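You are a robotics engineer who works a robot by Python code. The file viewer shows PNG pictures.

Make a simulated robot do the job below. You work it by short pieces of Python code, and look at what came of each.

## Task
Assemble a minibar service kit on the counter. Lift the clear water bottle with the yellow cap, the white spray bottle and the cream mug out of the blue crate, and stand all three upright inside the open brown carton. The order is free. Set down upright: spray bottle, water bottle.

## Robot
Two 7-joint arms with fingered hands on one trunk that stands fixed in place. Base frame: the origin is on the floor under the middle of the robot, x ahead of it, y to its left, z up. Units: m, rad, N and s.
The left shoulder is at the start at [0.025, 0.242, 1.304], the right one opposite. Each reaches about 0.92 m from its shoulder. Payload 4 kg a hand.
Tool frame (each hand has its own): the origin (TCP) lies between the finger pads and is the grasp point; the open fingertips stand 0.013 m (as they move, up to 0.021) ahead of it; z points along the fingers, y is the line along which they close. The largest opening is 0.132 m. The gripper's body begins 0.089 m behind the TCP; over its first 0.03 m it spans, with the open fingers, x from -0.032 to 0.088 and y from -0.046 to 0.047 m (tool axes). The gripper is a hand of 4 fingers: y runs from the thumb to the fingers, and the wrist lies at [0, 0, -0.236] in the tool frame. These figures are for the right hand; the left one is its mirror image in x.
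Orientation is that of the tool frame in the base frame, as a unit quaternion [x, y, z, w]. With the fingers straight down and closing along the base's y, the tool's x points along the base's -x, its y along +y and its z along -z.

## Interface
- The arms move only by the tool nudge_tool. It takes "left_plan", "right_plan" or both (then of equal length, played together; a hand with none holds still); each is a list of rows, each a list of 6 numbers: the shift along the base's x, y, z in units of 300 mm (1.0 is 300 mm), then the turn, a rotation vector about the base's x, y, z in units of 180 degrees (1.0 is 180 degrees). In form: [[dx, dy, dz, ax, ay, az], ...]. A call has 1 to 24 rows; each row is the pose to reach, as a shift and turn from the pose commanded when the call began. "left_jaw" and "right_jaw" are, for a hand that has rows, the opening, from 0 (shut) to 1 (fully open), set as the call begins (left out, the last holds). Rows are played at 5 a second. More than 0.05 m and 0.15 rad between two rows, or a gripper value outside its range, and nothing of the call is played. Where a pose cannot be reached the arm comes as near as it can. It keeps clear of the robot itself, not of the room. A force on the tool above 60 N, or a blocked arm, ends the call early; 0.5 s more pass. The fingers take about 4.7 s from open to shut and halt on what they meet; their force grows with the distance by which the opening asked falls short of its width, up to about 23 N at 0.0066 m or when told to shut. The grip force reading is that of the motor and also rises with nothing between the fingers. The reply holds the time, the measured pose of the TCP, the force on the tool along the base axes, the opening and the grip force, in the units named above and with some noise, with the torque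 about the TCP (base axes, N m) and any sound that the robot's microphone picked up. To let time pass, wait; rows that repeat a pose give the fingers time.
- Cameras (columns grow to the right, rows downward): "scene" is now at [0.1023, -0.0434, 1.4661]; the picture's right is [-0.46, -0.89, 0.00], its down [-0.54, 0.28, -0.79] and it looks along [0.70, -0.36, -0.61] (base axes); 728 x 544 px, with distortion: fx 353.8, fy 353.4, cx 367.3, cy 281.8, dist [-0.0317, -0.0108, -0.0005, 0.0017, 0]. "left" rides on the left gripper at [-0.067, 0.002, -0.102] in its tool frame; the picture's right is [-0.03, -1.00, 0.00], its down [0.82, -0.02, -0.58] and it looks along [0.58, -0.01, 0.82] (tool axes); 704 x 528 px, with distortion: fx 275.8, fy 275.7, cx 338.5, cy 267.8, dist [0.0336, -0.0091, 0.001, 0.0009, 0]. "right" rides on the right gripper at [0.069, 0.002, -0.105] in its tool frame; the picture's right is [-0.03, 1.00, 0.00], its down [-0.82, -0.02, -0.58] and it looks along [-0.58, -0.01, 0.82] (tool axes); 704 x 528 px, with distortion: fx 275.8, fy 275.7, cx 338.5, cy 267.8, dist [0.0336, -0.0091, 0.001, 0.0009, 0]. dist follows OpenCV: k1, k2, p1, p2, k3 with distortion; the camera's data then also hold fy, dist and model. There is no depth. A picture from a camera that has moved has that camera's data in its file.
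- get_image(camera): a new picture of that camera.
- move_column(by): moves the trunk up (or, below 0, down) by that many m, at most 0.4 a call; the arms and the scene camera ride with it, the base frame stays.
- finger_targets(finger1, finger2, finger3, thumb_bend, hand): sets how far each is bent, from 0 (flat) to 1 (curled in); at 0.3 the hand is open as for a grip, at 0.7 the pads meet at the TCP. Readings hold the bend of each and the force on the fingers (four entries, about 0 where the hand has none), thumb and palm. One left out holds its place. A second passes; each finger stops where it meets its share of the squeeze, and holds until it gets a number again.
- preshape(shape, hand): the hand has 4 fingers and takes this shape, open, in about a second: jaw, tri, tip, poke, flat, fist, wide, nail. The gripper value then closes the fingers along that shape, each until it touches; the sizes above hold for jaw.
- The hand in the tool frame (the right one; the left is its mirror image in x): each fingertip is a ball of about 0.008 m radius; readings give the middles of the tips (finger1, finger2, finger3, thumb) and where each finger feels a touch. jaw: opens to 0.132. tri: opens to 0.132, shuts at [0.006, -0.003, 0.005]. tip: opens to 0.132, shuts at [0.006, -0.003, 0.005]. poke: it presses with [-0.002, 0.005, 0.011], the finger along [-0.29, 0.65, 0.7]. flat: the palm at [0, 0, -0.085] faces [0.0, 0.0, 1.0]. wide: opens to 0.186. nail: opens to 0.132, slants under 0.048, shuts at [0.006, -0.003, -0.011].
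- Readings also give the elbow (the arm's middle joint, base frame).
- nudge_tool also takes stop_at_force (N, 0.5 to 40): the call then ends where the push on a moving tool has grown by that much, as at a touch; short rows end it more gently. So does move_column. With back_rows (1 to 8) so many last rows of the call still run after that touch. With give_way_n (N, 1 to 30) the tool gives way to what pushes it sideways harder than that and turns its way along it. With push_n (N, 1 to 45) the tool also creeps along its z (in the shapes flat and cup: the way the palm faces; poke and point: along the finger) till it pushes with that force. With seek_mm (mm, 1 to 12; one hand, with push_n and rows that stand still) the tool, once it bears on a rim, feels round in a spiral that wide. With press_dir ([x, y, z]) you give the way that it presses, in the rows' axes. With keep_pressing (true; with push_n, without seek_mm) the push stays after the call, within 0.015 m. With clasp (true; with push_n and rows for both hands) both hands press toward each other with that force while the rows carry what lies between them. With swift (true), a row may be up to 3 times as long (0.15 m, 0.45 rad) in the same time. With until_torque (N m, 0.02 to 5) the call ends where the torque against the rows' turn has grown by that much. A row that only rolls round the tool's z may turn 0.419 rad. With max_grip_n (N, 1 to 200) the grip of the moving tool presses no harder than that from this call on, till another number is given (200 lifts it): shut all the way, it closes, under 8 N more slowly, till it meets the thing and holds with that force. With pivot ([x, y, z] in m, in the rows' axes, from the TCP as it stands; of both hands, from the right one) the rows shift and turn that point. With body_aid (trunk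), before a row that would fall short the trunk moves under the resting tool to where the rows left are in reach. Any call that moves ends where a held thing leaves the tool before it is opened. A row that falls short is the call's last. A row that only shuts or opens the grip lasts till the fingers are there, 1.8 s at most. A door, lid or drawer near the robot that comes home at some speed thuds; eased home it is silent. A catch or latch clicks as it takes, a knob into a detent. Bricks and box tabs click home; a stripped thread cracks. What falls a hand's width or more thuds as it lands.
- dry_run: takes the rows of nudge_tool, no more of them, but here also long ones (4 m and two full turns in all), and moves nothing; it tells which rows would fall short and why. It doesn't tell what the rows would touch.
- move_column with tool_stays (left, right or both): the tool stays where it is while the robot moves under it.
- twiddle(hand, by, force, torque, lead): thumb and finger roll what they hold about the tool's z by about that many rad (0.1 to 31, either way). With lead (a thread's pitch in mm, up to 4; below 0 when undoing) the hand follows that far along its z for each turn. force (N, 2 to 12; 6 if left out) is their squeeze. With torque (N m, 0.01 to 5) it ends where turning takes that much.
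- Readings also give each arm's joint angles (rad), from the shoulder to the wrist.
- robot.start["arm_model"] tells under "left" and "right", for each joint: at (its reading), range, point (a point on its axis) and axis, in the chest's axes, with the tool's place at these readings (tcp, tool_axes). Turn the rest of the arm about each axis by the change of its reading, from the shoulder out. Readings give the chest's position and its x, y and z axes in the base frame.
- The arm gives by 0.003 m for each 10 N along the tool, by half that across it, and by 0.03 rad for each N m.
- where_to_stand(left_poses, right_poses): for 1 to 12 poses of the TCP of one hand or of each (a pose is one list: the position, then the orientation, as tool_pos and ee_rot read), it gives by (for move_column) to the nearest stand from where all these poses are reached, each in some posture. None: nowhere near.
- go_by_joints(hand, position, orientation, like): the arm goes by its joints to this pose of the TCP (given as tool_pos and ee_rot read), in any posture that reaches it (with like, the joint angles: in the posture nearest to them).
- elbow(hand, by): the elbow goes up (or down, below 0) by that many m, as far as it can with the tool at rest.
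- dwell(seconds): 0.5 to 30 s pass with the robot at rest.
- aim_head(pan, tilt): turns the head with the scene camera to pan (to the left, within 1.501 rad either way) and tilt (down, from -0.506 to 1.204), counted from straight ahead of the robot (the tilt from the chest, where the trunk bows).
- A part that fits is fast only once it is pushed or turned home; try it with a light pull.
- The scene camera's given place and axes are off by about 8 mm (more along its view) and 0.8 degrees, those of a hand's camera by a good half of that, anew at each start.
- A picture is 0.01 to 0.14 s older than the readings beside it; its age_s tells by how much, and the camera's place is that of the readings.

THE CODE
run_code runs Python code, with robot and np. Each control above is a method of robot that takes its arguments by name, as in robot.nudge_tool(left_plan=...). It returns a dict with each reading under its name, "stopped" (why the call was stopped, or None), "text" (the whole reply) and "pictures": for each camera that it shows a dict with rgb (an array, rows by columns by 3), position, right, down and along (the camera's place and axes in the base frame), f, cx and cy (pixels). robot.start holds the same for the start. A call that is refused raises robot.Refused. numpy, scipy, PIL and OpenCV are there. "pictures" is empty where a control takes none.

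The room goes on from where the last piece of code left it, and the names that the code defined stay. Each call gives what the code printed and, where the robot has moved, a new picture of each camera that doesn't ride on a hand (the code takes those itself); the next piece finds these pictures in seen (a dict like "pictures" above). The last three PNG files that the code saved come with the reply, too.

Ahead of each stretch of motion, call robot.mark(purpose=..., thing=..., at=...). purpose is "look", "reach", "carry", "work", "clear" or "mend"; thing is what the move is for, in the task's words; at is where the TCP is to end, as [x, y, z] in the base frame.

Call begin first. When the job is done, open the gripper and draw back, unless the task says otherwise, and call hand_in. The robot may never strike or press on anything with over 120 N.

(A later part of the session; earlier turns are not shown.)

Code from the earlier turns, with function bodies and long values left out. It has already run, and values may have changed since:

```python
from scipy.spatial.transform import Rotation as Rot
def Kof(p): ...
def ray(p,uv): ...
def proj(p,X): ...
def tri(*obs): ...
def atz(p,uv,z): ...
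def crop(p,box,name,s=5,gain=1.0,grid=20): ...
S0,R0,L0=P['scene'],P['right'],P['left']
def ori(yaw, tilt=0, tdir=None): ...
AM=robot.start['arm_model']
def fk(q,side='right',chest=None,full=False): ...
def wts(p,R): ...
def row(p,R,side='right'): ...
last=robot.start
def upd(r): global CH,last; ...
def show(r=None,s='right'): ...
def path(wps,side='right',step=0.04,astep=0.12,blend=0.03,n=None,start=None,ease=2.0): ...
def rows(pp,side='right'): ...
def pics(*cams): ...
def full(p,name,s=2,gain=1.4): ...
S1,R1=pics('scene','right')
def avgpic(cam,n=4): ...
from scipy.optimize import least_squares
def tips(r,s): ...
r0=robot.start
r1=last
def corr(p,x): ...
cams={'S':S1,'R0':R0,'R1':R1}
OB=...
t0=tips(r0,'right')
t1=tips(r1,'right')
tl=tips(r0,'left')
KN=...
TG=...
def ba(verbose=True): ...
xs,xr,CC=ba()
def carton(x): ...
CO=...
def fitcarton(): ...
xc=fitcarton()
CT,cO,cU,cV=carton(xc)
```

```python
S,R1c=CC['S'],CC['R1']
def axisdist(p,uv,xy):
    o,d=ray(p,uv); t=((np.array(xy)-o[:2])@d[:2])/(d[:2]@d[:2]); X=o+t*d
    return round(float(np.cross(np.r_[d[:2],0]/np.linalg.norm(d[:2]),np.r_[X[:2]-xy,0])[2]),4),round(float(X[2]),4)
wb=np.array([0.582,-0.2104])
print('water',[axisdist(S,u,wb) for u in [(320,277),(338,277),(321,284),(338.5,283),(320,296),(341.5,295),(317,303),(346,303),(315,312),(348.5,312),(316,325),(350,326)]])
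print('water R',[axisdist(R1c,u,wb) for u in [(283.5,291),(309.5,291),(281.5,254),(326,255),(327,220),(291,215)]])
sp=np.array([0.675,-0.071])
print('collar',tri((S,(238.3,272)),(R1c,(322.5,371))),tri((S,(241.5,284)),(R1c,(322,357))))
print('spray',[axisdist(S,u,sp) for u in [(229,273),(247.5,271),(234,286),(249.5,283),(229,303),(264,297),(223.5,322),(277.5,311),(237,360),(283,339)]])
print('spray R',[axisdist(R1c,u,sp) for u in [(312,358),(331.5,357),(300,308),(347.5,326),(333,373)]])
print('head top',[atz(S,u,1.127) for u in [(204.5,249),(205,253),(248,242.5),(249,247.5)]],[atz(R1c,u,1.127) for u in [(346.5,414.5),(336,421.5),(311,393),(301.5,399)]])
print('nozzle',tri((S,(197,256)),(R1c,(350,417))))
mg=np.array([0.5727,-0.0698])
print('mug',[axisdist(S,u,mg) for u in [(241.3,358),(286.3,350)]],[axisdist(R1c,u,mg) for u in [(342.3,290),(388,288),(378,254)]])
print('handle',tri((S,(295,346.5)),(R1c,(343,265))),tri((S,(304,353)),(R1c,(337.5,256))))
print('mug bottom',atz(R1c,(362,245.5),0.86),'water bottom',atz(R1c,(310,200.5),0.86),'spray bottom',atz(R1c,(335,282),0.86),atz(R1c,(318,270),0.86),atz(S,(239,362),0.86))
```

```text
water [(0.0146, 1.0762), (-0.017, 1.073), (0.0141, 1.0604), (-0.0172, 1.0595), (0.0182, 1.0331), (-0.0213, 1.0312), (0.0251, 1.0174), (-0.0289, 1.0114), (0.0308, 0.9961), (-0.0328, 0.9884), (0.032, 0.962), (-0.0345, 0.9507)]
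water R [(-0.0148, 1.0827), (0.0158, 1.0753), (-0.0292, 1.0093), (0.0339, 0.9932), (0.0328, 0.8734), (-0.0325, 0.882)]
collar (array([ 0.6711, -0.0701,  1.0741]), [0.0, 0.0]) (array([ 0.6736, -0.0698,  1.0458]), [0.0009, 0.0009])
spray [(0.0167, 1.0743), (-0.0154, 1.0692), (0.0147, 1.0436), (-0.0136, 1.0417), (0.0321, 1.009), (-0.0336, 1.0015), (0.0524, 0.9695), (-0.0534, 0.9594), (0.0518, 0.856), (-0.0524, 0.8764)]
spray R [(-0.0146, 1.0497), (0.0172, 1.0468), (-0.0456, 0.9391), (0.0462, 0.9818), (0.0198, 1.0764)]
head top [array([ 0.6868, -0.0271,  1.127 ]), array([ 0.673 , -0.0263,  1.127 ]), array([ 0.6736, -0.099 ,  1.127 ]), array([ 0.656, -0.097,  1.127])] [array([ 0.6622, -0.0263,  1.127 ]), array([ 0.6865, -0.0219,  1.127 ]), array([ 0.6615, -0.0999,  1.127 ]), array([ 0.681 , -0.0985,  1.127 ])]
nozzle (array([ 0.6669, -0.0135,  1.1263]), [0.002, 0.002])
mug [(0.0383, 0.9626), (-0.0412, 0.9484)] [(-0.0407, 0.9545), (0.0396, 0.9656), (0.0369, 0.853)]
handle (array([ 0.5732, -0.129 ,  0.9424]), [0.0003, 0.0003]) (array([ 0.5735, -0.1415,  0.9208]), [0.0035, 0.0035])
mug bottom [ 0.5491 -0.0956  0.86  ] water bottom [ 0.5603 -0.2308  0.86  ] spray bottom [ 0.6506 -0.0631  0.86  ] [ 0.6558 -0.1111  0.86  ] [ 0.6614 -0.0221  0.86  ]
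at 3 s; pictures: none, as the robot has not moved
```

```python
def intool(p,r,uv,xplane):
    o,d=ray(p,uv); Rt=Rot.from_quat(r['right_ee_rot']); o=Rt.inv().apply(o-np.array(r['right_tool_pos'])); d=Rt.inv().apply(d)
    return (o+d*(xplane-o[0])/d[0]).round(4)
for uv in [(587,289),(548,227),(103,236)]: print(intool(CC['R0'],r0,uv,0.028))
for uv in [(512,312),(152,317),(140,388)]: print(intool(CC['R0'],r0,uv,-0.008))
def intoolL(uv,xplane):
    o,d=ray(S,uv); Rt=Rot.from_quat(r0['left_ee_rot']); o=Rt.inv().apply(o-np.array(r0['left_tool_pos'])); d=Rt.inv().apply(d)
    return (o+d*(xplane-o[0])/d[0]).round(4)
print('left hand',[intoolL(u,0.027) for u in [(288,294),(304,313),(258,265),(138,232),(261,240)]],[intoolL(u,0.0) for u in [(137,170),(222,160),(79,75),(212,75)]])
def intoolY(uv,y=0):
    o,d=ray(S,uv); Rt=Rot.from_quat(r1['right_ee_rot']); o=Rt.inv().apply(o-np.array(r1['right_tool_pos'])); d=Rt.inv().apply(d)
    return (o+d*(y-o[1])/d[1]).round(4)
print('side',[intoolY(u) for u in [(377,96),(377,126),(512,111),(494,129),(485,118),(500,91),(401,70),(458,70),(390,138),(455,138)]])
print('fan',tri((S,(424,170)),(CC['R0'],(260,510))),atz(S,(445,232),0.865),[atz(S,(473,165),z) for z in (1.1,1.15)],'kettle',atz(S,(590,245),0.855))
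```

```text
[ 0.028   0.0575 -0.0485]
[ 0.028   0.0674 -0.0194]
[ 0.028  -0.0673 -0.0192]
[-0.008   0.0692 -0.0189]
[-0.008  -0.0681 -0.0176]
[-0.008  -0.0555 -0.0471]
left hand [array([ 0.027 , -0.0589, -0.0479]), array([ 0.027 , -0.0716, -0.018 ]), array([ 0.027 , -0.0376, -0.0886]), array([ 0.027 ,  0.039 , -0.1413]), array([ 0.027 , -0.0444, -0.1119])] [array([ 0.    ,  0.0282, -0.176 ]), array([ 0.    , -0.0312, -0.1733]), array([ 0.    ,  0.041 , -0.2389]), array([ 0.    , -0.0375, -0.2316])]
side [array([-0.0548,  0.    , -0.1349]), array([-0.0543,  0.    , -0.1032]), array([ 0.0901,  0.    , -0.1266]), array([ 0.0756,  0.    , -0.1075]), array([ 0.0641,  0.    , -0.1181]), array([ 0.0743,  0.    , -0.145 ]), array([-0.0293,  0.    , -0.1609]), array([ 0.0293,  0.    , -0.1626]), array([-0.0386,  0.    , -0.0906]), array([ 0.0356,  0.    , -0.0953])]
fan (array([ 0.8974, -0.6224,  1.0819]), [0.0148, 0.0148]) [ 0.9058 -0.7417  0.865 ] [array([ 0.8606, -0.7689,  1.1   ]), array([ 0.7521, -0.6651,  1.15  ])] kettle [ 0.6396 -1.1231  0.855 ]
at 3 s; pictures: none, as the robot has not moved
```

```python
from functools import lru_cache
@lru_cache(None)
def handmodel(gap):
    base=np.array([0.037,-0.089]); pts=np.array([[0.037,-0.089],[0.058,-0.048],[0.069,-0.019],[0.074,0.005]])-base
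    L=np.linalg.norm(pts[-1]); da=np.arcsin((gap/2+0.008-0.037)/L)-np.arcsin(pts[-1][0]/L)
    c,s=np.cos(da),np.sin(da); pts=np.c_[c*pts[:,0]+s*pts[:,1],-s*pts[:,0]+c*pts[:,1]]+base
    t=np.r_[0,.25,.5,.75,1,1.5,2,2.5,3]; y=np.interp(t,range(4),pts[:,0]); z=np.interp(t,range(4),pts[:,1]); r=np.interp(t,range(4),[.011,.011,.010,.008])
    F=np.concatenate([np.c_[np.full(len(t),sx*0.018),sy*y,z,r] for sx in (1,-1) for sy in (1,-1)])
    B=[[x,y,z,.012] for x in (-.023,0,.023) for y in (-.035,-.012,.012,.035) for z in (-.098,-.118,-.138)]
    B+=[[-.045,0,z,.011] for z in (-.108,-.128)]+[[.077,0,-.112,.018],[.05,0,-.118,.008],[.07,0,-.14,.008],[0,0,-.16,.033],[0,0,-.19,.03],[0,0,-.236,.052]]
    return F,np.array(B),pts[-1][1]
def sdbox(X,c,A,h):
    q=np.abs((X-c)@A)-h; return np.linalg.norm(np.maximum(q,0),axis=-1)+np.minimum(q.max(-1),0)
def plate(a,b,c):
    e1=b-a;e2=c-a;l1=np.linalg.norm(e1);e1=e1/l1;e2=e2-e1*(e2@e1);l2=np.linalg.norm(e2);e2=e2/l2
    return (a+e1*l1/2+e2*l2/2,np.stack([e1,e2,np.cross(e1,e2)],1),np.array([l1/2,l2/2+0.003,0.004]))
def mkcarton():
    return [plate(CT['b'+a],CT['b'+b],CT['t'+a]) for a,b in (('FL','FR'),('FL','BL'),('BL','BR'),('FR','BR'))]+[plate(CT['t'+a],CT['t'+b],CT[n+a]) for n,a,b in (('f','FL','FR'),('l','FL','BL'),('k','BL','BR'),('r','FR','BR'))]
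CB=mkcarton(); I3=np.eye(3)
CR=[(np.array([x,-0.12,0.94]),I3,np.array([.008,.2,.084])) for x in (0.476,0.762)]+[(np.array([0.62,y,0.94]),I3,np.array([.15,.008,.084])) for y in (0.074,-0.314)]
def sdset(X,S_): return np.min([sdbox(X,*b) for b in S_],0)
def sdcyl(X,r,z0,z1):
    a=np.hypot(X[...,0],X[...,1])-r; b=np.abs(X[...,2]-(z0+z1)/2)-(z1-z0)/2
    return np.hypot(np.maximum(a,0),np.maximum(b,0))+np.minimum(np.maximum(a,b),0)
def sdobj(n,X,pose):
    X=(X-np.r_[pose[:2],0])@Rot.from_euler('z',pose[2],degrees=True).as_matrix()
    if n=='mug': return np.minimum(sdcyl(X,.041,.86,.957),sdbox(X,np.array([0,-.058,.912]),I3,np.array([.007,.019,.035])))
    if n=='water': return np.min([sdcyl(X,.033,.86,.998),sdcyl(X,.027,.86,1.018),sdcyl(X,.021,.86,1.035),sdcyl(X,.016,.86,1.078)],0)
    return np.min([sdbox(X,np.array([0,0,.92]),I3,np.array([.008,.034,.04]))-.02,sdbox(X,np.array([0,0,.99]),I3,np.array([.001,.016,.01]))-.02,sdcyl(X,.017,.86,1.1),sdbox(X,np.array([0,.01,1.11]),I3,np.array([.013,.048,.018])),sdbox(X,np.array([0,.04,1.08]),I3,np.array([.006,.005,.02]))],0)
def ring(a,b,z,n=16,e=1): 
    t=np.linspace(0,2*np.pi,n,endpoint=False); return np.c_[a*np.sign(np.cos(t))*np.abs(np.cos(t))**e,b*np.sign(np.sin(t))*np.abs(np.sin(t))**e,np.full(n,z)]
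OP={'mug':np.r_[ring(.041,.041,.92),[[0,-.077,.92],[0,-.06,.92]]],'water':ring(.033,.033,.92),'spray':np.r_[ring(.028,.054,.92,24,.7),[[0,.058,1.11]]]}
def objpts(n,pose): return Rot.from_euler('z',pose[2],degrees=True).apply(OP[n])+np.r_[pose[:2],0]
P0={'mug':np.array([.5727,-.0698,0]),'water':np.array([.582,-.211,0]),'spray':np.array([.673,-.070,0])}
OPEN={'mug':.100,'water':.088,'spray':.06}; HOLD={'mug':.073,'water':.061,'spray':.026}
SH=np.array([0.024,-0.242,1.304])
def tcp(n,c,R): return np.array(c)-R.apply([0,0,handmodel(HOLD[n])[2]])
def hclear(n,p,R,walls,others,ups=(0,.025,.05,.08)):
    F,B,_=handmodel(OPEN[n]); H=np.r_[F,B]; X=np.concatenate([p+R.apply(H[:,:3])+[0,0,u] for u in ups]); r=np.tile(H[:,3],len(ups))
    d={'w':(sdset(X,walls)-r).min()}
    for k,ps in others.items(): d[k]=(sdobj(k,X,ps)-r).min()
    return d
def oriab(yaw,a,b): # a: lean of fingers toward camera side (about tool y); b: lean toward tool +y
    return ori(yaw)*Rot.from_rotvec(np.radians([-b,a,0]))
def evalobj(n,x,incrate,incarton):
    yaw,a,b,zc,u,v,dy=x
    R=oriab(yaw,a,b); p=tcp(n,np.r_[P0[n][:2],zc],R)
    pose=np.r_[(cO+u*cU+v*cV)[:2],dy]; R2=oriab(yaw+dy,a,b); p2=tcp(n,np.r_[pose[:2],zc],R2)
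    cl={'p'+k:d for k,d in hclear(n,p,R,CR,{k:P0[k] for k in incrate}).items()}
    cl.update({'c'+k:d for k,d in hclear(n,p2,R2,CB,incarton).items()})
    X=objpts(n,pose); uu=(X-cO)@cU; vv=(X-cO)@cV
    cl['ow']=min(uu.min(),vv.min(),xc[4]-uu.max(),xc[5]-vv.max())-0.004
    for k,ps in incarton.items(): cl['o'+k]=sdobj(k,X,ps).min()
    w1=p-0.236*R.apply([0,0,1]); w2=p2-0.236*R2.apply([0,0,1])
    rc=[np.linalg.norm(w+[0,0,h]-SH) for w,h in ((w1,0),(w1,0.05),(w2,0),(w2,0.23))]
    return cl,rc,pose
def evalall(x,order):
    inc={};res={}
    for i,n in enumerate(order):
        cl,rc,pose=evalobj(n,x[7*i:7*i+7],order[i+1:],dict(inc)); inc[n]=pose; res[n]=(cl,rc,pose)
    return res
BD={'mug':[(55,125),(0,22),(-6,6),(.925,.938),(.05,.2),(.05,.13),(-60,70)],'water':[(100,200),(0,42),(-4,4),(.975,.982),(.04,.22),(.04,.14),(-90,30)],'spray':[(269.9,270.1),(0,30),(-10,10),(1.109,1.111),(.04,.22),(.04,.14),(-200,-80)]}
def cost(x,order):
    res=evalall(x,order); c=0
    for i,(n,(cl,rc,_)) in enumerate(res.items()):
        c+=sum(np.exp(-np.clip(np.array(list(cl.values())),-.02,1)/0.01))-100*sum(min(0,v+0.02) for v in cl.values())+sum(np.maximum(0,np.array(rc)-0.655)**2)*3000+(x[7*i+1]/100)**2+(x[7*i+2]/30)**2
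    return c
from scipy.optimize import minimize
import time
def report(x,order):
    for i,(n,(cl,rc,pose)) in enumerate(evalall(x,order).items()):
        print(' ',n,np.round(x[7*i:7*i+7],3).tolist(),{k:int(v*1000) for k,v in cl.items()},np.round(rc,3),pose.round(3))
INIT=[{'mug':[110,14,0,.935,.065,.08,5],'water':[170,35,0,.98,.14,.11,-45],'spray':[270,28,0,1.11,.21,.07,-125]},
{'mug':[80,14,0,.935,.065,.08,45],'water':[170,35,0,.98,.2,.1,-55],'spray':[270,28,0,1.11,.14,.06,-115]},
{'mug':[80,14,0,.935,.065,.08,45],'water':[170,35,0,.98,.15,.07,-55],'spray':[270,28,0,1.11,.215,.07,-105]}]
t=time.time();SOL=[]
order=['mug','water','spray']
for I in INIT:
    lo=np.array([b[0] for n in order for b in BD[n]]);hi=np.array([b[1] for n in order for b in BD[n]])
    x0=(np.concatenate([I[n] for n in order])-lo)/(hi-lo)
    s=minimize(lambda y:cost(lo+y*(hi-lo),order),x0,bounds=[(0,1)]*21,method='SLSQP',options=dict(maxiter=40,eps=2e-3))
    x=lo+s.x*(hi-lo);SOL.append(x);print(round(s.fun,2),time.time()-t);report(x,order)
```

```text
4.22 2.708087921142578
  mug [123.514, 12.68, -5.041, 0.932, 0.069, 0.085, -15.73] {'pw': 15, 'pwater': 61, 'pspray': 7, 'cw': 6, 'ow': 24} [0.557 0.547 0.657 0.652] [  0.587  -0.659 -15.73 ]
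  water [189.16, 33.544, -4.0, 0.982, 0.143, 0.126, -35.279] {'pw': 21, 'pspray': 73, 'cw': 13, 'cmug': 11, 'ow': 15, 'omug': 10} [0.441 0.431 0.656 0.656] [  0.618  -0.737 -35.279]
  spray [269.999, 30.0, -0.303, 1.109, 0.17, 0.051, -151.028] {'pw': 78, 'cw': 33, 'cmug': 136, 'cwater': 35, 'ow': 4, 'omug': 7, 'owater': 16} [0.652 0.656 0.609 0.658] [   0.54    -0.754 -151.028]
4.17 5.464206695556641
  mug [88.366, 17.596, -6.0, 0.938, 0.065, 0.106, 16.237] {'pw': 18, 'pwater': 74, 'pspray': 6, 'cw': 1, 'ow': 19} [0.595 0.586 0.656 0.651] [ 0.608 -0.657 16.237]
  water [169.329, 34.441, -4.0, 0.982, 0.203, 0.083, -64.317] {'pw': 20, 'pspray': 64, 'cw': 8, 'cmug': 34, 'ow': 18, 'omug': 47} [0.436 0.425 0.656 0.655] [  0.567  -0.792 -64.317]
  spray [269.997, 28.551, 0.183, 1.11, 0.127, 0.07, -117.136] {'pw': 79, 'cw': 58, 'cmug': 135, 'cwater': 36, 'ow': 12, 'omug': 3, 'owater': 9} [0.651 0.655 0.604 0.655] [   0.564   -0.714 -117.136]
3.89 7.3159027099609375
  mug [90.246, 12.383, -2.347, 0.938, 0.081, 0.073, 59.925] {'pw': 20, 'pwater': 59, 'pspray': 6, 'cw': 6, 'ow': 28} [0.597 0.588 0.657 0.654] [ 0.574 -0.669 59.925]
  water [176.368, 31.336, -4.0, 0.982, 0.157, 0.116, -34.489] {'pw': 25, 'pspray': 65, 'cw': 14, 'cmug': 18, 'ow': 25, 'omug': 14} [0.443 0.433 0.654 0.656] [  0.606  -0.75  -34.489]
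  spray [270.0, 30.0, -0.971, 1.109, 0.184, 0.049, -153.73] {'pw': 77, 'cw': 30, 'cmug': 137, 'cwater': 27, 'ow': 2, 'omug': 22, 'owater': 11} [0.655 0.658 0.617 0.665] [   0.536   -0.768 -153.73 ]
at 3 s; pictures: none, as the robot has not moved
```

```python
import itertools
RL=0.662
def cost(x,order):
    res=evalall(x,order); c=0
    for i,(n,(cl,rc,_)) in enumerate(res.items()):
        c+=sum(np.exp(-np.clip(np.array(list(cl.values())),-.01,1)/0.008))-400*sum(min(0,v+0.01) for v in cl.values())+sum(np.maximum(0,np.array(rc)-RL)**2)*4000+(x[7*i+1]/80)**2+(x[7*i+2]/30)**2
    return c
rng=np.random.default_rng(0); ALL=[]
def run(order,I=None,it=35):
    lo=np.array([b[0] for n in order for b in BD[n]]);hi=np.array([b[1] for n in order for b in BD[n]])
    if I is None:
        x0=rng.random(21); 
        for i,uu in enumerate(rng.permutation([.12,.55,.92])): x0[7*i+4]=uu; x0[7*i+1]=.6+.3*uu; x0[7*i+5]=.2+.5*rng.random()
    else: x0=(np.concatenate([I[n] for n in order])-lo)/(hi-lo)
    s=minimize(lambda y:cost(lo+y*(hi-lo),order),x0,bounds=[(0,1)]*21,method='SLSQP',options=dict(maxiter=it,eps=2e-3,ftol=1e-3))
    return s.fun,lo+s.x*(hi-lo),order
BD['mug']=[(55,125),(0,30),(-6,6),(.925,.936),(.05,.2),(.05,.13),(-60,100)]
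BD['spray'][1]=(0,32)
t=time.time()
while time.time()-t<50:
    for order in (['mug','water','spray'],['spray','mug','water'],['water','mug','spray'],['mug','spray','water']): ALL.append(run(order))
ALL.sort(key=lambda a:a[0]); print(len(ALL))
for f,x,o in ALL[:8]: print(round(f,2)); report(x,o)
```

```text
40
2.37
  mug [92.109, 29.075, -1.85, 0.936, 0.17, 0.099, 27.863] {'pw': 20, 'pwater': 96, 'pspray': 6, 'cw': 11, 'ow': 21} [0.63  0.619 0.666 0.654] [ 0.587 -0.76  27.863]
  water [167.339, 20.516, 0.327, 0.982, 0.078, 0.117, -25.184] {'pw': 32, 'pspray': 58, 'cw': 9, 'cmug': 19, 'ow': 24, 'omug': 19} [0.485 0.478 0.652 0.661] [  0.617  -0.672 -25.184]
  spray [270.027, 26.276, 0.151, 1.109, 0.068, 0.042, -184.83] {'pw': 79, 'cw': 29, 'cmug': 155, 'cwater': 29, 'ow': 10, 'omug': 24, 'owater': 13} [0.652 0.656 0.611 0.662] [   0.545   -0.652 -184.83 ]
2.39
  mug [125.0, 21.301, 1.066, 0.936, 0.09, 0.117, 25.479] {'pw': 15, 'pwater': 65, 'pspray': 7, 'cw': 11, 'ow': 14} [0.576 0.566 0.663 0.655] [ 0.616 -0.684 25.479]
  water [174.032, 31.492, -4.0, 0.982, 0.19, 0.093, -66.639] {'pw': 25, 'pspray': 64, 'cw': 18, 'cmug': 23, 'ow': 31, 'omug': 29} [0.443 0.433 0.662 0.664] [  0.579  -0.78  -66.639]
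  spray [270.007, 25.266, -0.819, 1.109, 0.091, 0.042, -179.944] {'pw': 79, 'cw': 28, 'cmug': 135, 'cwater': 74, 'ow': 8, 'omug': 6, 'owater': 26} [0.656 0.66  0.61  0.662] [   0.541   -0.675 -179.944]
2.47
  mug [125.0, 27.35, 4.784, 0.932, 0.134, 0.113, 25.68] {'pw': 13, 'pwater': 67, 'pspray': 7, 'cw': 16, 'ow': 19} [0.591 0.581 0.66  0.647] [ 0.606 -0.727 25.68 ]
  water [177.374, 8.059, 0.805, 0.982, 0.076, 0.051, -18.391] {'pw': 32, 'pspray': 59, 'cw': 8, 'cmug': 25, 'ow': 14, 'omug': 11} [0.53  0.525 0.644 0.658] [  0.552  -0.661 -18.391]
  spray [270.029, 32.0, -2.18, 1.109, 0.194, 0.057, -149.661] {'pw': 77, 'cw': 36, 'cmug': 135, 'cwater': 62, 'ow': 9, 'omug': 13, 'owater': 37} [0.659 0.662 0.618 0.664] [   0.542   -0.779 -149.661]
2.48
  water [102.386, 35.252, -3.636, 0.978, 0.204, 0.086, -2.051] {'pw': 27, 'pmug': 57, 'pspray': 52, 'cw': 11, 'ow': 17} [0.554 0.545 0.664 0.661] [ 0.57  -0.792 -2.051]
  mug [90.461, 23.226, -2.296, 0.93, 0.119, 0.094, 18.836] {'pw': 20, 'pspray': 6, 'cw': 13, 'cwater': 16, 'ow': 39, 'owater': 12} [0.62  0.61  0.662 0.651] [ 0.589 -0.71  18.836]
  spray [270.036, 20.63, 2.675, 1.109, 0.041, 0.084, -94.094] {'pw': 82, 'cw': 41, 'cwater': 103, 'cmug': 138, 'ow': 8, 'owater': 101, 'omug': 9} [0.644 0.649 0.608 0.662] [  0.589  -0.631 -94.094]
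2.51
  mug [90.99, 23.611, -4.314, 0.934, 0.133, 0.101, 36.023] {'pw': 19, 'pspray': 6, 'pwater': 87, 'cw': 13, 'ow': 19} [0.611 0.602 0.662 0.652] [ 0.595 -0.724 36.023]
  spray [270.055, 32.0, -2.05, 1.109, 0.199, 0.056, -146.276] {'pw': 76, 'pwater': 104, 'cw': 36, 'cmug': 134, 'ow': 6, 'omug': 9} [0.659 0.662 0.619 0.665] [   0.541   -0.784 -146.276]
  water [135.909, 13.149, -4.0, 0.982, 0.049, 0.082, -50.967] {'pw': 29, 'cw': 14, 'cmug': 40, 'cspray': 55, 'ow': 12, 'omug': 12, 'ospray': 72} [0.515 0.51  0.651 0.663] [  0.586  -0.639 -50.967]
2.54
  mug [91.648, 23.024, -5.955, 0.936, 0.132, 0.101, 33.028] {'pw': 18, 'pwater': 86, 'pspray': 6, 'cw': 12, 'ow': 22} [0.603 0.593 0.662 0.653] [ 0.595 -0.723 33.028]
  water [110.98, 12.932, -4.0, 0.982, 0.049, 0.081, -26.21] {'pw': 28, 'pspray': 57, 'cw': 14, 'cmug': 40, 'ow': 11, 'omug': 12} [0.534 0.529 0.651 0.663] [  0.586  -0.638 -26.21 ]
  spray [269.963, 32.0, -2.116, 1.109, 0.198, 0.054, -149.021] {'pw': 77, 'cw': 35, 'cmug': 135, 'cwater': 86, 'ow': 6, 'omug': 9, 'owater': 75} [0.659 0.662 0.618 0.665] [   0.54    -0.783 -149.021]
2.56
  water [191.767, 33.684, -4.0, 0.982, 0.204, 0.085, -90.0] {'pw': 21, 'pmug': 27, 'pspray': 75, 'cw': 11, 'ow': 17} [0.443 0.432 0.663 0.663] [  0.569  -0.792 -90.   ]
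  mug [90.396, 23.047, -2.583, 0.933, 0.12, 0.094, 18.02] {'pw': 20, 'pspray': 6, 'cw': 13, 'cwater': 16, 'ow': 39, 'owater': 11} [0.618 0.608 0.662 0.652] [ 0.589 -0.71  18.02 ]
  spray [269.989, 22.553, 2.219, 1.11, 0.041, 0.094, -96.374] {'pw': 82, 'cw': 42, 'cwater': 103, 'cmug': 138, 'ow': 9, 'owater': 101, 'omug': 9} [0.645 0.65  0.609 0.663] [  0.599  -0.632 -96.374]
2.58
  water [133.773, 34.952, 3.161, 0.982, 0.178, 0.121, 21.214] {'pw': 19, 'pmug': 33, 'pspray': 54, 'cw': 15, 'ow': 20} [0.504 0.495 0.66  0.659] [ 0.608 -0.772 21.214]
  mug [86.112, 12.837, -4.827, 0.935, 0.08, 0.087, 40.492] {'pw': 18, 'pspray': 5, 'cw': 10, 'cwater': 22, 'ow': 29, 'owater': 19} [0.593 0.584 0.662 0.657] [ 0.588 -0.67  40.492]
  spray [269.92, 31.875, -2.862, 1.109, 0.189, 0.048, -165.928] {'pw': 76, 'cw': 28, 'cwater': 29, 'cmug': 140, 'ow': 8, 'owater': 11, 'omug': 29} [0.662 0.665 0.62  0.666] [   0.534   -0.773 -165.928]
at 3 s; pictures: none, as the robot has not moved
```

```python
OPEN={'mug':.094,'water':.080,'spray':.06}
C1=(['mug','water','spray'],{'mug':[92.1,29,-1.8,.936,.17,.099,27.9],'water':[167,20.5,.3,.982,.078,.117,-25],'spray':[270,26,0,1.11,.068,.042,-184]})
C1b=(['mug','water','spray'],{'mug':[92.1,29,-1.8,.936,.17,.099,27.9],'water':[140,20.5,.3,.982,.06,.11,-25],'spray':[270,26,0,1.11,.10,.042,-184]})
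C4=(['water','mug','spray'],{'water':[102,35,-3,.978,.204,.08,-2],'mug':[90,23,-2,.93,.125,.1,18],'spray':[270,21,0,1.11,.043,.075,-94]})
BEST=[]
for o,I in (C1,C1b,C4):
    f,x,o=run(o,I,120); print(f); report(x,o); BEST.append((x,o))
lo_,hi_=np.array(AM['right']['range']).T
def ik(p,R,q0,w=0.003):
    Rm=R.as_matrix()
    def f(q):
        pp,RR=fk(q); return np.r_[pp-p,0.3*Rot.from_matrix(RR@Rm.T).as_rotvec(),w*(q-q0)]
    s=least_squares(f,np.clip(q0,lo_+.031,hi_-.031),bounds=(lo_+.03,hi_-.03)); return s.x,np.linalg.norm(s.fun[:6])
for nm,p,R in [('pre',[0.57,-0.075,1.2],oriab(92,28,0)),('mug',[0.573,-0.065,0.945],oriab(92,28,0)),('hi',[0.587,-0.74,1.18],oriab(120,28,0)),('place',[0.585,-0.755,0.945],oriab(120,28,0))]:
    for q0 in ([1.7,.3,1.2,1.2,0,1.2,0],[1.7,.3,-1.2,1.2,0,1.2,0],[2.3,.5,-2,1.2,-1,1.2,1],last['right_joint angles']):
        q,e=ik(np.array(p),R,np.array(q0,float)); print(nm,q.round(2),round(e,4),fk(q,full=True)[2][3].round(3))
```

```text
2.120243119736818
  mug [91.062, 29.041, -1.845, 0.936, 0.166, 0.1, 29.194] {'pw': 20, 'pwater': 94, 'pspray': 8, 'cw': 11, 'ow': 26} [0.631 0.621 0.665 0.653] [ 0.589 -0.757 29.194]
  water [167.563, 19.835, 0.283, 0.982, 0.077, 0.116, -24.493] {'pw': 35, 'pspray': 61, 'cw': 10, 'cmug': 19, 'ow': 24, 'omug': 17} [0.487 0.48  0.653 0.663] [  0.617  -0.67  -24.493]
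  spray [270.0, 25.591, -0.179, 1.11, 0.069, 0.043, -184.517] {'pw': 80, 'cw': 30, 'cmug': 154, 'cwater': 28, 'ow': 10, 'omug': 20, 'owater': 13} [0.654 0.658 0.611 0.663] [   0.545   -0.653 -184.517]
2.3157712971771898
  mug [91.218, 27.476, -1.608, 0.936, 0.163, 0.096, 29.819] {'pw': 22, 'pwater': 94, 'pspray': 8, 'cw': 10, 'ow': 29} [0.629 0.619 0.665 0.654] [ 0.586 -0.753 29.819]
  water [154.804, 20.749, -0.115, 0.982, 0.07, 0.117, -21.534] {'pw': 33, 'pspray': 61, 'cw': 6, 'cmug': 24, 'ow': 24, 'omug': 21} [0.491 0.485 0.649 0.658] [  0.618  -0.664 -21.534]
  spray [270.0, 28.128, -1.438, 1.11, 0.068, 0.042, -185.151] {'pw': 78, 'cw': 28, 'cmug': 153, 'cwater': 27, 'ow': 9, 'omug': 17, 'owater': 14} [0.658 0.661 0.602 0.653] [   0.544   -0.652 -185.151]
2.2070866468022317
  water [104.4, 36.787, -2.736, 0.979, 0.204, 0.084, -4.462] {'pw': 28, 'pmug': 53, 'pspray': 53, 'cw': 13, 'ow': 17} [0.553 0.544 0.662 0.658] [ 0.568 -0.792 -4.462]
  mug [89.976, 23.085, -3.254, 0.931, 0.12, 0.094, 16.842] {'pw': 22, 'pspray': 8, 'cw': 15, 'cwater': 15, 'ow': 38, 'owater': 11} [0.617 0.607 0.663 0.652] [ 0.589 -0.71  16.842]
  spray [270.0, 19.748, 0.131, 1.11, 0.044, 0.068, -91.276] {'pw': 81, 'cw': 46, 'cwater': 101, 'cmug': 138, 'ow': 10, 'owater': 99, 'omug': 9} [0.656 0.66  0.607 0.663] [  0.573  -0.632 -91.276]
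pre [ 1.73 -0.37 -0.04  0.06  2.83  1.98  0.25] 0.0718 [ 0.345 -0.112  1.381]
pre [ 2.16 -0.11 -2.33  1.06 -0.98  1.64  0.8 ] 0.0 [ 0.329 -0.18   1.476]
pre [ 2.11 -0.07 -2.21  1.06 -1.1   1.7   0.83] 0.0001 [ 0.338 -0.193  1.463]
pre [-1.12  2.54  1.36  1.8  -1.48  1.66  1.06] 0.1556 [ 0.307 -0.418  1.427]
mug [ 0.85 -0.37 -0.31  0.91  2.66  1.98  0.29] 0.0055 [ 0.284 -0.105  1.106]
mug [ 1.72 -0.23 -2.51  0.94 -1.11  1.33  0.94] 0.0001 [ 0.365 -0.144  1.325]
mug [ 1.68 -0.17 -2.37  0.94 -1.27  1.4   0.97] 0.0001 [ 0.369 -0.16   1.312]
mug [-1.12  2.54  0.88  1.94 -1.61  1.1   1.19] 0.214 [ 0.309 -0.424  1.413]
hi [ 2.08  0.42  2.35  0.77  0.41  0.87 -1.34] 0.0001 [ 0.31  -0.406  1.434]
hi [ 2.04  0.98 -2.24  0.77 -1.55  1.21 -0.75] 0.0001 [ 0.227 -0.522  1.382]
hi [ 2.1   0.95 -2.4   0.77 -1.44  1.16 -0.75] 0.0001 [ 0.229 -0.518  1.393]
hi [-0.98  2.24  0.54  0.78 -1.28  1.1  -0.77] 0.0003 [ 0.233 -0.51   1.407]
place [ 1.56  0.53  2.5   0.53  0.61  0.66 -1.32] 0.0001 [ 0.319 -0.437  1.27 ]
place [ 1.51  0.87 -2.27  0.53 -1.27  0.78 -0.78] 0.0 [ 0.266 -0.498  1.264]
place [ 1.51  0.88 -2.26  0.53 -1.29  0.79 -0.77] 0.0003 [ 0.265 -0.499  1.265]
place [-1.12  2.31  0.    1.08 -1.02  0.42 -0.53] 0.0549 [ 0.254 -0.502  1.376]
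at 3 s; pictures: none, as the robot has not moved
```

```python
q0=np.array(last['right_joint angles'])
Rm=oriab(91,29,-1)
print(robot.dry_run(right_plan=rows([([0.54,-0.07,1.21],Rm),([0.573,-0.065,0.945],Rm)]))['text'])
for pp in ([0.54,-0.07,1.22],[0.52,-0.12,1.22]):
  for q3 in (-1.5,-1.9,-2.3):
    q1,e=ik(np.array(pp),Rm,np.array([2.0,0.1,q3,1.2,-1.3,1.7,0.9]))
    T=np.array([fk(q0+(q1-q0)*t)[0] for t in np.linspace(0,1,11)]); a,b=T[0],T[-1]; d=(b-a)
    s=np.clip((T-a)@d/(d@d),0,1); print(pp,q1.round(2),'dev',np.linalg.norm(T-a-s[:,None]*d,axis=1).max().round(3),T[[2,4,6,8]].round(2).tolist())
```

```text
right hand would fall short: row 1, 2 (row 1: joint 1, 2 at its end (1 is at the shoulder); short by 0.135 m and 0.489 rad; another posture of the arm reaches the last pose; with body_aid the robot looks for a place from which the rows are in reach)
right fingertips at the last pose, as now bent (base frame): [[0.5, -0.083, 0.948], [0.499, -0.052, 0.931], [0.647, -0.047, 0.933], [0.647, -0.079, 0.95]]
[0.54, -0.07, 1.22] [ 1.97  0.05 -1.8   1.19 -1.42  1.96  1.02] dev 0.237 [[0.41, -0.49, 1.23], [0.41, -0.48, 1.11], [0.48, -0.31, 1.06], [0.51, -0.14, 1.11]]
[0.54, -0.07, 1.22] [ 2.06  0.03 -1.95  1.19 -1.28  1.86  0.99] dev 0.229 [[0.41, -0.49, 1.23], [0.42, -0.46, 1.11], [0.48, -0.28, 1.07], [0.51, -0.12, 1.11]]
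[0.54, -0.07, 1.22] [ 2.14 -0.02 -2.1   1.19 -1.15  1.76  0.96] dev 0.221 [[0.41, -0.48, 1.23], [0.42, -0.44, 1.11], [0.48, -0.25, 1.07], [0.5, -0.09, 1.11]]
[0.52, -0.12, 1.22] [ 2.    0.22 -1.8   1.41 -1.41  1.95  1.08] dev 0.224 [[0.4, -0.48, 1.24], [0.4, -0.47, 1.13], [0.45, -0.32, 1.08], [0.49, -0.18, 1.12]]
[0.52, -0.12, 1.22] [ 2.1   0.18 -1.97  1.41 -1.28  1.83  1.05] dev 0.216 [[0.4, -0.48, 1.24], [0.41, -0.46, 1.13], [0.46, -0.29, 1.09], [0.49, -0.15, 1.13]]
[0.52, -0.12, 1.22] [ 2.2   0.13 -2.12  1.41 -1.16  1.72  1.01] dev 0.208 [[0.41, -0.47, 1.23], [0.41, -0.44, 1.13], [0.46, -0.26, 1.1], [0.48, -0.12, 1.13]]
at 3 s; pictures: scene
```

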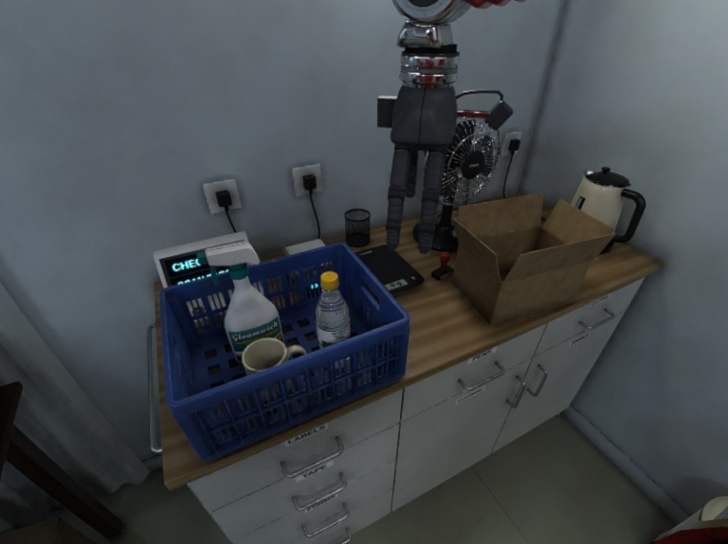

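```python
robot.mark(purpose='reach',thing='cream mug',at=[0.573,-0.065,0.943])
pp=[0.53,-0.08,1.24]
q1,e=ik(np.array(pp),Rm,np.array([2.1,0.1,-2.1,1.2,-1.2,1.7,0.9]))
try:
    upd(robot.go_by_joints(hand='right',position=pp,orientation=[float(v) for v in Rm.as_quat()],like=[float(v) for v in q1])); show()
    S2,R2=pics('scene','right'); r2=last; full(R2,'b.png',gain=1.2)
except robot.Refused as e: print('refused',e)
```

```text
refused it found no way there; nothing moved
at 3 s; pictures: scene
```

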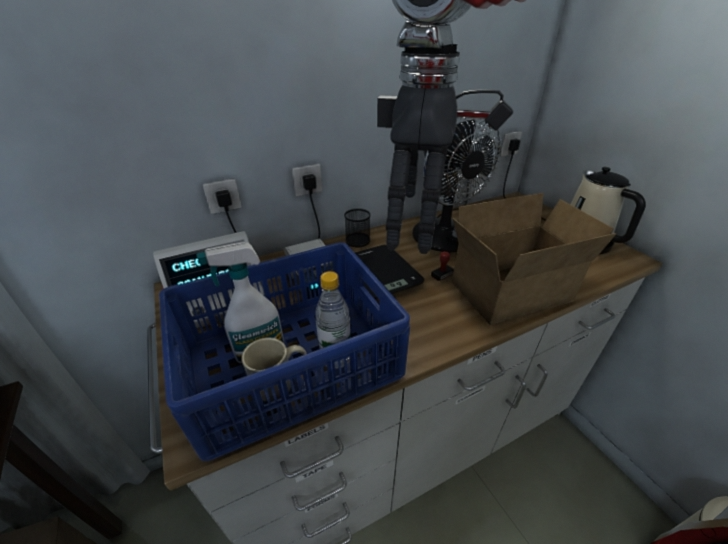

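```python
ts=np.linspace(0,1,13)
def jp(q1):
    T=np.array([fk(q0+(q1-q0)*t)[0] for t in ts]); a,b=T[0],T[-1]; d=(b-a)
    s=np.clip((T-a)@d/(d@d),0,1); return np.linalg.norm(T-a-s[:,None]*d,axis=1),min(a[2],b[2])-T[:,2],T
def f(q):
    dev,sink,T=jp(q); p,R=fk(q)
    return np.r_[(p-[0.54,-0.08,1.22]),0.15*Rot.from_matrix(R@Rm.as_matrix().T).as_rotvec(),10*np.maximum(0,dev-0.18),10*np.maximum(0,sink-0.035),10*np.maximum(0,1.175-T[:,2])]
CAND=[]
for qi in ([2.1,0.1,-2.1,1.2,-1.2,1.7,0.9],[2.7,0.6,-2.4,1.8,-0.9,1.4,0.9],[2.3,0.8,-1.9,1.9,-1.0,1.5,0.9]):
    s=least_squares(f,qi,bounds=(np.r_[1.2,lo_[1:]+.1],np.r_[hi_[0]-.1,1.2,hi_[2:]-.1]))
    dev,sink,T=jp(s.x); p,R,J=fk(s.x,full=True); CAND.append(s.x)
    print(s.x.round(2),round(s.cost,4),p.round(3),R[:,2].round(2),R[:,0].round(2),dev.max().round(3),sink.max().round(3),J[3].round(2)); print(T[::2].round(2).tolist())
```

```text
[ 2.78 -0.08 -2.47  1.83 -0.78  0.97  0.99] 0.0051 [ 0.471 -0.059  1.253] [ 0.36 -0.26 -0.89] [ 0.05 -0.95  0.3 ] 0.139 0.036 [ 0.18 -0.2   1.62]
[[0.45, -0.29, 1.24], [0.42, -0.42, 1.25], [0.44, -0.38, 1.21], [0.47, -0.19, 1.22], [0.42, -0.01, 1.25], [0.39, 0.05, 1.21], [0.47, -0.06, 1.25]]
[ 2.78 -0.08 -2.47  1.83 -0.78  0.97  0.99] 0.0051 [ 0.471 -0.059  1.253] [ 0.36 -0.26 -0.89] [ 0.05 -0.95  0.3 ] 0.139 0.036 [ 0.18 -0.2   1.62]
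[[0.45, -0.29, 1.24], [0.42, -0.42, 1.25], [0.44, -0.38, 1.21], [0.47, -0.19, 1.22], [0.42, -0.01, 1.25], [0.39, 0.05, 1.21], [0.47, -0.06, 1.25]]
[ 2.78 -0.08 -2.47  1.83 -0.78  0.97  0.99] 0.0051 [ 0.471 -0.059  1.253] [ 0.36 -0.26 -0.89] [ 0.05 -0.95  0.3 ] 0.139 0.036 [ 0.18 -0.2   1.62]
[[0.45, -0.29, 1.24], [0.42, -0.42, 1.25], [0.44, -0.38, 1.21], [0.47, -0.19, 1.22], [0.42, -0.01, 1.25], [0.39, 0.05, 1.21], [0.47, -0.06, 1.25]]
at 3 s; pictures: none, as the robot has not moved
```

```python
CAND=[]
for ey,wl in ((-0.27,0.15),(-0.33,0.15),(-0.38,0.3),(-0.44,0.3)):
    def f(q):
        dev,sink,T=jp(q); p,R,J=fk(q,full=True)
        return np.r_[(p-[0.54,-0.08,1.22]),0.25*Rot.from_matrix(R@Rm.as_matrix().T).as_rotvec(),10*np.maximum(0,dev-0.18),10*np.maximum(0,sink-0.038),10*np.maximum(0,1.16-T[:,2]),5*max(0,J[3][1]-ey),wl*np.linalg.norm(np.diff(T,axis=0),axis=1).sum()]
    s=least_squares(f,[2.6,0.4,-2.3,1.8,-0.9,1.4,0.9],bounds=(np.r_[1.2,lo_[1:]+.1],np.r_[hi_[0]-.1,1.2,hi_[2:]-.1]))
    dev,sink,T=jp(s.x); p,R,J=fk(s.x,full=True); CAND.append(s.x)
    print(s.x.round(2),round(s.cost,4),p.round(3),R[:,2].round(2),R[:,0].round(2),dev.max().round(3),sink.max().round(3),J[3].round(2)); print(T[::2].round(2).tolist())
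```

```text
[ 2.67  0.14 -2.31  1.78 -0.82  1.27  1.  ] 0.0143 [ 0.447 -0.085  1.276] [ 0.2  -0.25 -0.95] [ 0.04 -0.96  0.26] 0.152 0.04 [ 0.21 -0.27  1.61]
[[0.45, -0.29, 1.24], [0.41, -0.43, 1.26], [0.42, -0.41, 1.21], [0.45, -0.26, 1.21], [0.44, -0.1, 1.24], [0.41, -0.02, 1.24], [0.45, -0.09, 1.28]]
[ 2.56  0.32 -2.15  1.82 -0.97  1.38  1.08] 0.0149 [ 0.446 -0.101  1.281] [ 0.19 -0.19 -0.96] [ 0.04 -0.98  0.2 ] 0.162 0.039 [ 0.23 -0.33  1.58]
[[0.45, -0.29, 1.24], [0.41, -0.43, 1.26], [0.41, -0.43, 1.22], [0.44, -0.31, 1.2], [0.45, -0.16, 1.23], [0.43, -0.07, 1.25], [0.45, -0.1, 1.28]]
[ 2.45  0.48 -1.98  1.9  -1.08  1.49  1.17] 0.0283 [ 0.43  -0.122  1.279] [ 0.18 -0.16 -0.97] [ 0.05 -0.98  0.17] 0.166 0.04 [ 0.25 -0.38  1.54]
[[0.45, -0.29, 1.24], [0.41, -0.43, 1.27], [0.4, -0.44, 1.23], [0.43, -0.34, 1.2], [0.44, -0.21, 1.22], [0.43, -0.12, 1.25], [0.43, -0.12, 1.28]]
[ 2.29  0.67 -1.8   1.97 -1.2   1.58  1.17] 0.0302 [ 0.431 -0.155  1.277] [ 0.2  -0.07 -0.98] [ 0.06 -0.99  0.09] 0.172 0.039 [ 0.25 -0.44  1.49]
[[0.45, -0.29, 1.24], [0.41, -0.42, 1.27], [0.39, -0.45, 1.23], [0.41, -0.38, 1.2], [0.43, -0.27, 1.21], [0.43, -0.18, 1.24], [0.43, -0.15, 1.28]]
at 3 s; pictures: none, as the robot has not moved
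```

```python
for qc in (CAND[2],CAND[1],CAND[3]):
    p,R=fk(qc)
    try:
        upd(robot.go_by_joints(hand='right',position=[float(v) for v in p],orientation=[float(v) for v in Rot.from_matrix(R).as_quat()],like=[float(v) for v in qc])); show()
        S2,R2=pics('scene','right'); r2=last; full(R2,'b.png',gain=1.2); break
    except robot.Refused as e: print('refused',e)
```

```text
refused it found no way there; nothing moved
refused it found no way there; nothing moved
refused it found no way there; nothing moved
at 3 s; pictures: scene
```

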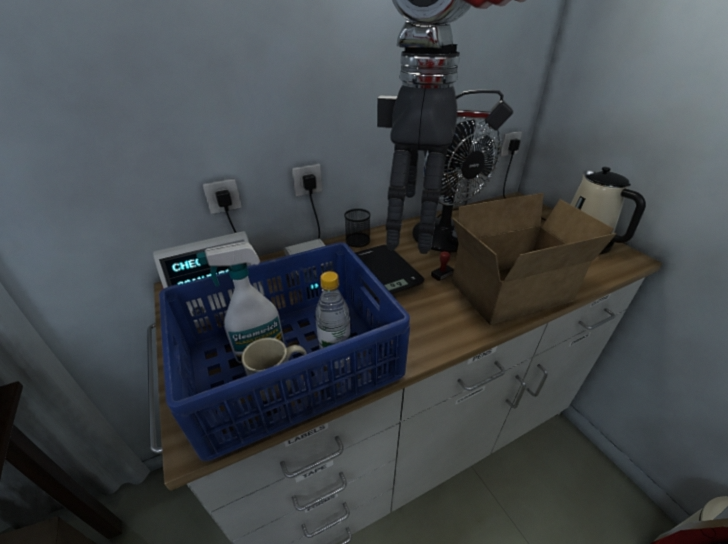

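```python
def gj(p,R,like=None):
    global S2,R2,r2
    kw={} if like is None else {'like':[float(v) for v in like]}
    try:
        upd(robot.go_by_joints(hand='right',position=[float(v) for v in p],orientation=[float(v) for v in R.as_quat()],**kw)); show()
        S2,R2=pics('scene','right'); r2=last; full(R2,'b.png',gain=1.2); return True
    except robot.Refused as e: print('refused',np.round(p,3),e); return False
ok=gj([0.53,-0.08,1.24],Rm) or gj([0.48,-0.07,1.27],oriab(91,20,-8))
```

```text
refused [ 0.53 -0.08  1.24] it found no way there; nothing moved
refused [ 0.48 -0.07  1.27] it found no way there; nothing moved
at 3 s; pictures: scene
```

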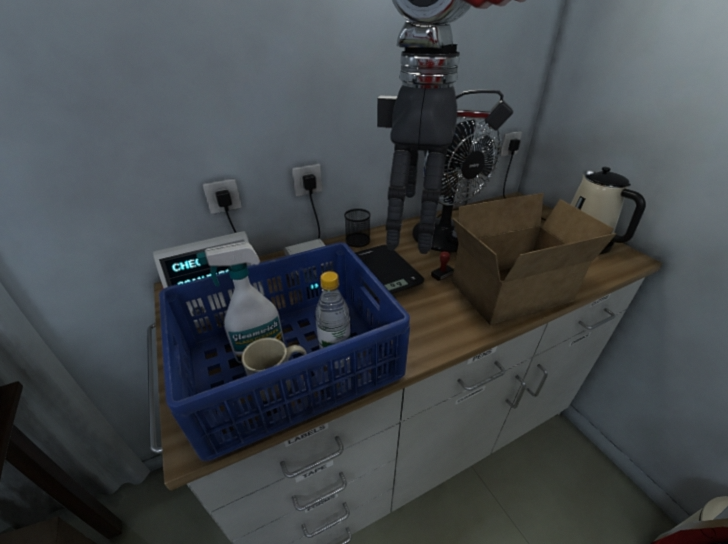

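```python
CAND=[]
ts=np.linspace(0,1,21)
for dv,sk,ey in ((0.15,0.015,-0.33),(0.15,0.0,-0.42),(0.12,0.0,-0.42),(0.08,0.0,-0.48)):
    def f(q):
        dev,sink,T=jp(q); p,R,J=fk(q,full=True)
        return np.r_[(p-[0.54,-0.08,1.22]),0.25*Rot.from_matrix(R@Rm.as_matrix().T).as_rotvec(),10*np.maximum(0,dev-dv),10*np.maximum(0,sink-sk),10*np.maximum(0,1.16-T[:,2]),5*max(0,J[3][1]-ey),0.2*np.linalg.norm(np.diff(T,axis=0),axis=1).sum()]
    s=least_squares(f,[2.6,0.4,-2.3,1.8,-0.9,1.4,0.9],bounds=(np.r_[1.2,lo_[1:]+.15],np.r_[hi_[0]-.15,1.3,hi_[2:]-.15]))
    dev,sink,T=jp(s.x); p,R,J=fk(s.x,full=True); CAND.append(s.x)
    print(s.x.round(2),round(s.cost,4),p.round(3),R[:,2].round(2),R[:,0].round(2),dev.max().round(3),sink.max().round(3),J[3].round(2)); print(T[::4].round(2).tolist())
```

```text
[ 2.51  0.31 -2.3   1.97 -1.    1.12  1.15] 0.0204 [ 0.433 -0.107  1.191] [ 0.15 -0.13 -0.98] [ 0.04 -0.99  0.14] 0.152 0.016 [ 0.25 -0.33  1.57]
[[0.45, -0.29, 1.24], [0.41, -0.43, 1.24], [0.42, -0.37, 1.18], [0.44, -0.18, 1.19], [0.41, -0.05, 1.19], [0.43, -0.11, 1.19]]
[ 2.65  0.59 -2.06  2.09 -0.99  1.29  1.17] 0.032 [ 0.388 -0.12   1.301] [ 0.26  0.01 -0.97] [ 0.08 -1.    0.01] 0.152 0.002 [ 0.19 -0.42  1.57]
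[[0.45, -0.29, 1.24], [0.4, -0.42, 1.27], [0.4, -0.39, 1.24], [0.42, -0.24, 1.26], [0.4, -0.12, 1.29], [0.39, -0.12, 1.3]]
[ 2.8   0.56 -2.42  2.29 -0.76  0.75  1.01] 0.0481 [ 0.354 -0.095  1.228] [ 0.16  0.28 -0.95] [ 0.09 -0.96 -0.27] 0.125 0.0 [ 0.16 -0.41  1.59]
[[0.45, -0.29, 1.24], [0.41, -0.41, 1.26], [0.41, -0.34, 1.23], [0.41, -0.16, 1.26], [0.35, -0.04, 1.26], [0.35, -0.1, 1.23]]
[ 2.25  0.79 -2.42  2.24  0.44 -0.67 -1.29] 0.0568 [ 0.557 -0.144  1.159] [ 0.77  0.34 -0.54] [ 0.34 -0.93 -0.1 ] 0.082 0.0 [ 0.25 -0.48  1.45]
[[0.45, -0.29, 1.24], [0.45, -0.36, 1.27], [0.49, -0.35, 1.27], [0.55, -0.25, 1.27], [0.56, -0.12, 1.23], [0.56, -0.14, 1.16]]
at 3 s; pictures: none, as the robot has not moved
```

```python
for qc in (CAND[1],CAND[2]):
    p,R=fk(qc)
    if gj(p,Rot.from_matrix(R),qc): break
```

```text
refused [ 0.388 -0.12   1.301] it found no way there; nothing moved
refused [ 0.354 -0.095  1.228] it found no way there; nothing moved
at 3 s; pictures: scene
```

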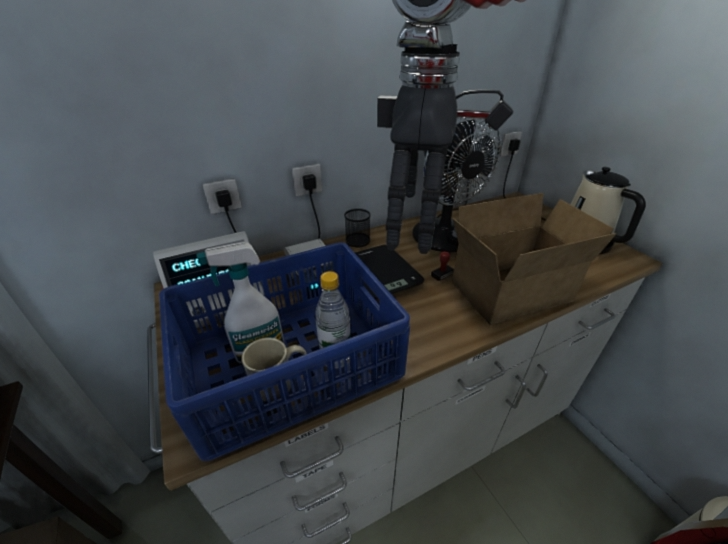

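```python
ts=np.linspace(0,1,11)
def ik3(p,R,q3,qi):
    Rmm=R.as_matrix()
    def f(y):
        pp,RR=fk(np.r_[y[:2],q3,y[2:]]); return np.r_[pp-p,0.3*Rot.from_matrix(RR@Rmm.T).as_rotvec()]
    idx=[0,1,3,4,5,6]
    s=least_squares(f,np.clip(np.array(qi)[idx],lo_[idx]+.04,hi_[idx]-.04),bounds=(lo_[idx]+.03,hi_[idx]-.03),xtol=1e-4,ftol=1e-4); return np.r_[s.x[:2],q3,s.x[2:]],np.linalg.norm(s.fun)
for pp,R in (([.45,-.29,1.24],ori(60)),([.45,-.2,1.36],oriab(90,0,-20)),([.50,-.12,1.36],oriab(90,0,-40)),([.52,-.12,1.26],oriab(90,-10,-50)),([.38,-.2,1.18],oriab(90,0,-10)),([.36,-.4,1.18],oriab(70,0,0)),([.38,-.12,1.08],oriab(90,10,-10))):
    out=[];qi=[2.4,.5,-2.4,1.8,-.8,1.2,1.]
    for q3 in (-2.4,-2.0,-1.6,-1.2,-.8,-.4,0):
        q,e=ik3(np.array(pp),R,q3,qi); qi=q
        if e<0.003: dev,sink,T=jp(q); out.append((q3,round(q[0],1),round(dev.max(),2),round(sink.max(),2)))
    print(pp,R.apply([0,0,1]).round(2),[tuple(float(v) for v in o) for o in out])
```

```text
[0.45, -0.29, 1.24] [ 0.  0. -1.] [(-2.4, 2.6, 0.2, 0.07), (-2.0, 2.3, 0.21, 0.07), (-1.6, 2.0, 0.21, 0.06)]
[0.45, -0.2, 1.36] [ 0.34 -0.   -0.94] [(-2.4, 2.9, 0.16, 0.01), (-2.0, 2.6, 0.18, 0.0), (-1.6, 2.3, 0.19, 0.0), (-1.2, 2.0, 0.19, 0.0)]
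[0.5, -0.12, 1.36] [ 0.64 -0.   -0.77] [(-2.4, 2.9, 0.15, 0.01), (-2.0, 2.6, 0.18, 0.02), (-1.6, 2.2, 0.19, 0.02), (-1.2, 1.9, 0.19, 0.03)]
[0.52, -0.12, 1.26] [ 0.76  0.15 -0.63] [(-2.4, 2.6, 0.19, 0.07), (-2.0, 2.3, 0.2, 0.08), (-1.6, 1.9, 0.2, 0.08), (-1.2, 1.6, 0.2, 0.09), (-0.8, 1.2, 0.21, 0.11)]
[0.38, -0.2, 1.18] [ 0.17 -0.   -0.98] [(-2.4, 2.6, 0.16, 0.01), (-2.0, 2.3, 0.17, 0.02), (-1.6, 1.9, 0.18, 0.02), (-1.2, 1.6, 0.18, 0.03)]
[0.36, -0.4, 1.18] [ 0.  0. -1.] [(-2.4, 2.7, 0.13, 0.03), (-2.0, 2.3, 0.13, 0.02), (-1.6, 1.9, 0.12, 0.01), (-1.2, 1.6, 0.11, 0.01), (-0.8, 1.2, 0.1, 0.0)]
[0.38, -0.12, 1.08] [ 0.17 -0.17 -0.97] [(-2.4, 2.4, 0.15, 0.0), (-2.0, 2.0, 0.18, 0.0), (-1.6, 1.6, 0.21, 0.02)]
at 3 s; pictures: none, as the robot has not moved
```

```python
for pp,R in (([.50,-.12,1.36],oriab(90,0,-40)),([.38,-.2,1.19],oriab(90,0,-10)),([.42,-.22,1.33],oriab(90,0,-20)),([.37,-.28,1.21],oriab(80,0,-10))):
    q,e=ik3(np.array(pp),R,-1.9,[2.4,.5,-2.4,1.8,-.8,1.2,1.]); dev,sink,T=jp(q); print(q.round(2),dev.max().round(3),sink.max().round(3))
    if gj(pp,R,q): break
```

```text
[ 2.5   0.61 -1.9   2.   -1.5   1.31  1.35] 0.18 0.018
refused [ 0.5  -0.12  1.36] it found no way there; nothing moved
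[ 2.24  0.92 -1.9   2.29 -1.32  1.43  1.3 ] 0.174 0.02
t 10.4 stopped None
   tool_pos [0.38, -0.1993, 1.1894]
   ee_rot [0.705, -0.704, 0.061, -0.063]
   contact_force [-0.6, 0.6, -0.2]
   moment [-0.01, -0.03, 0.03]
   finger_gap 0.1318
   gripper_force 0.0
   finger forces [0.0, 0.1, 0.0, 0.0, 0.0, 0.1]
   joint angles [2.192, 0.927, -1.84, 2.29, -1.33, 1.464, 1.314]
   elbow [0.2231, -0.508, 1.4292]
   chest [0.0048, 0.0006, 1.3034]
at 10 s; pictures: scene, b.png
```

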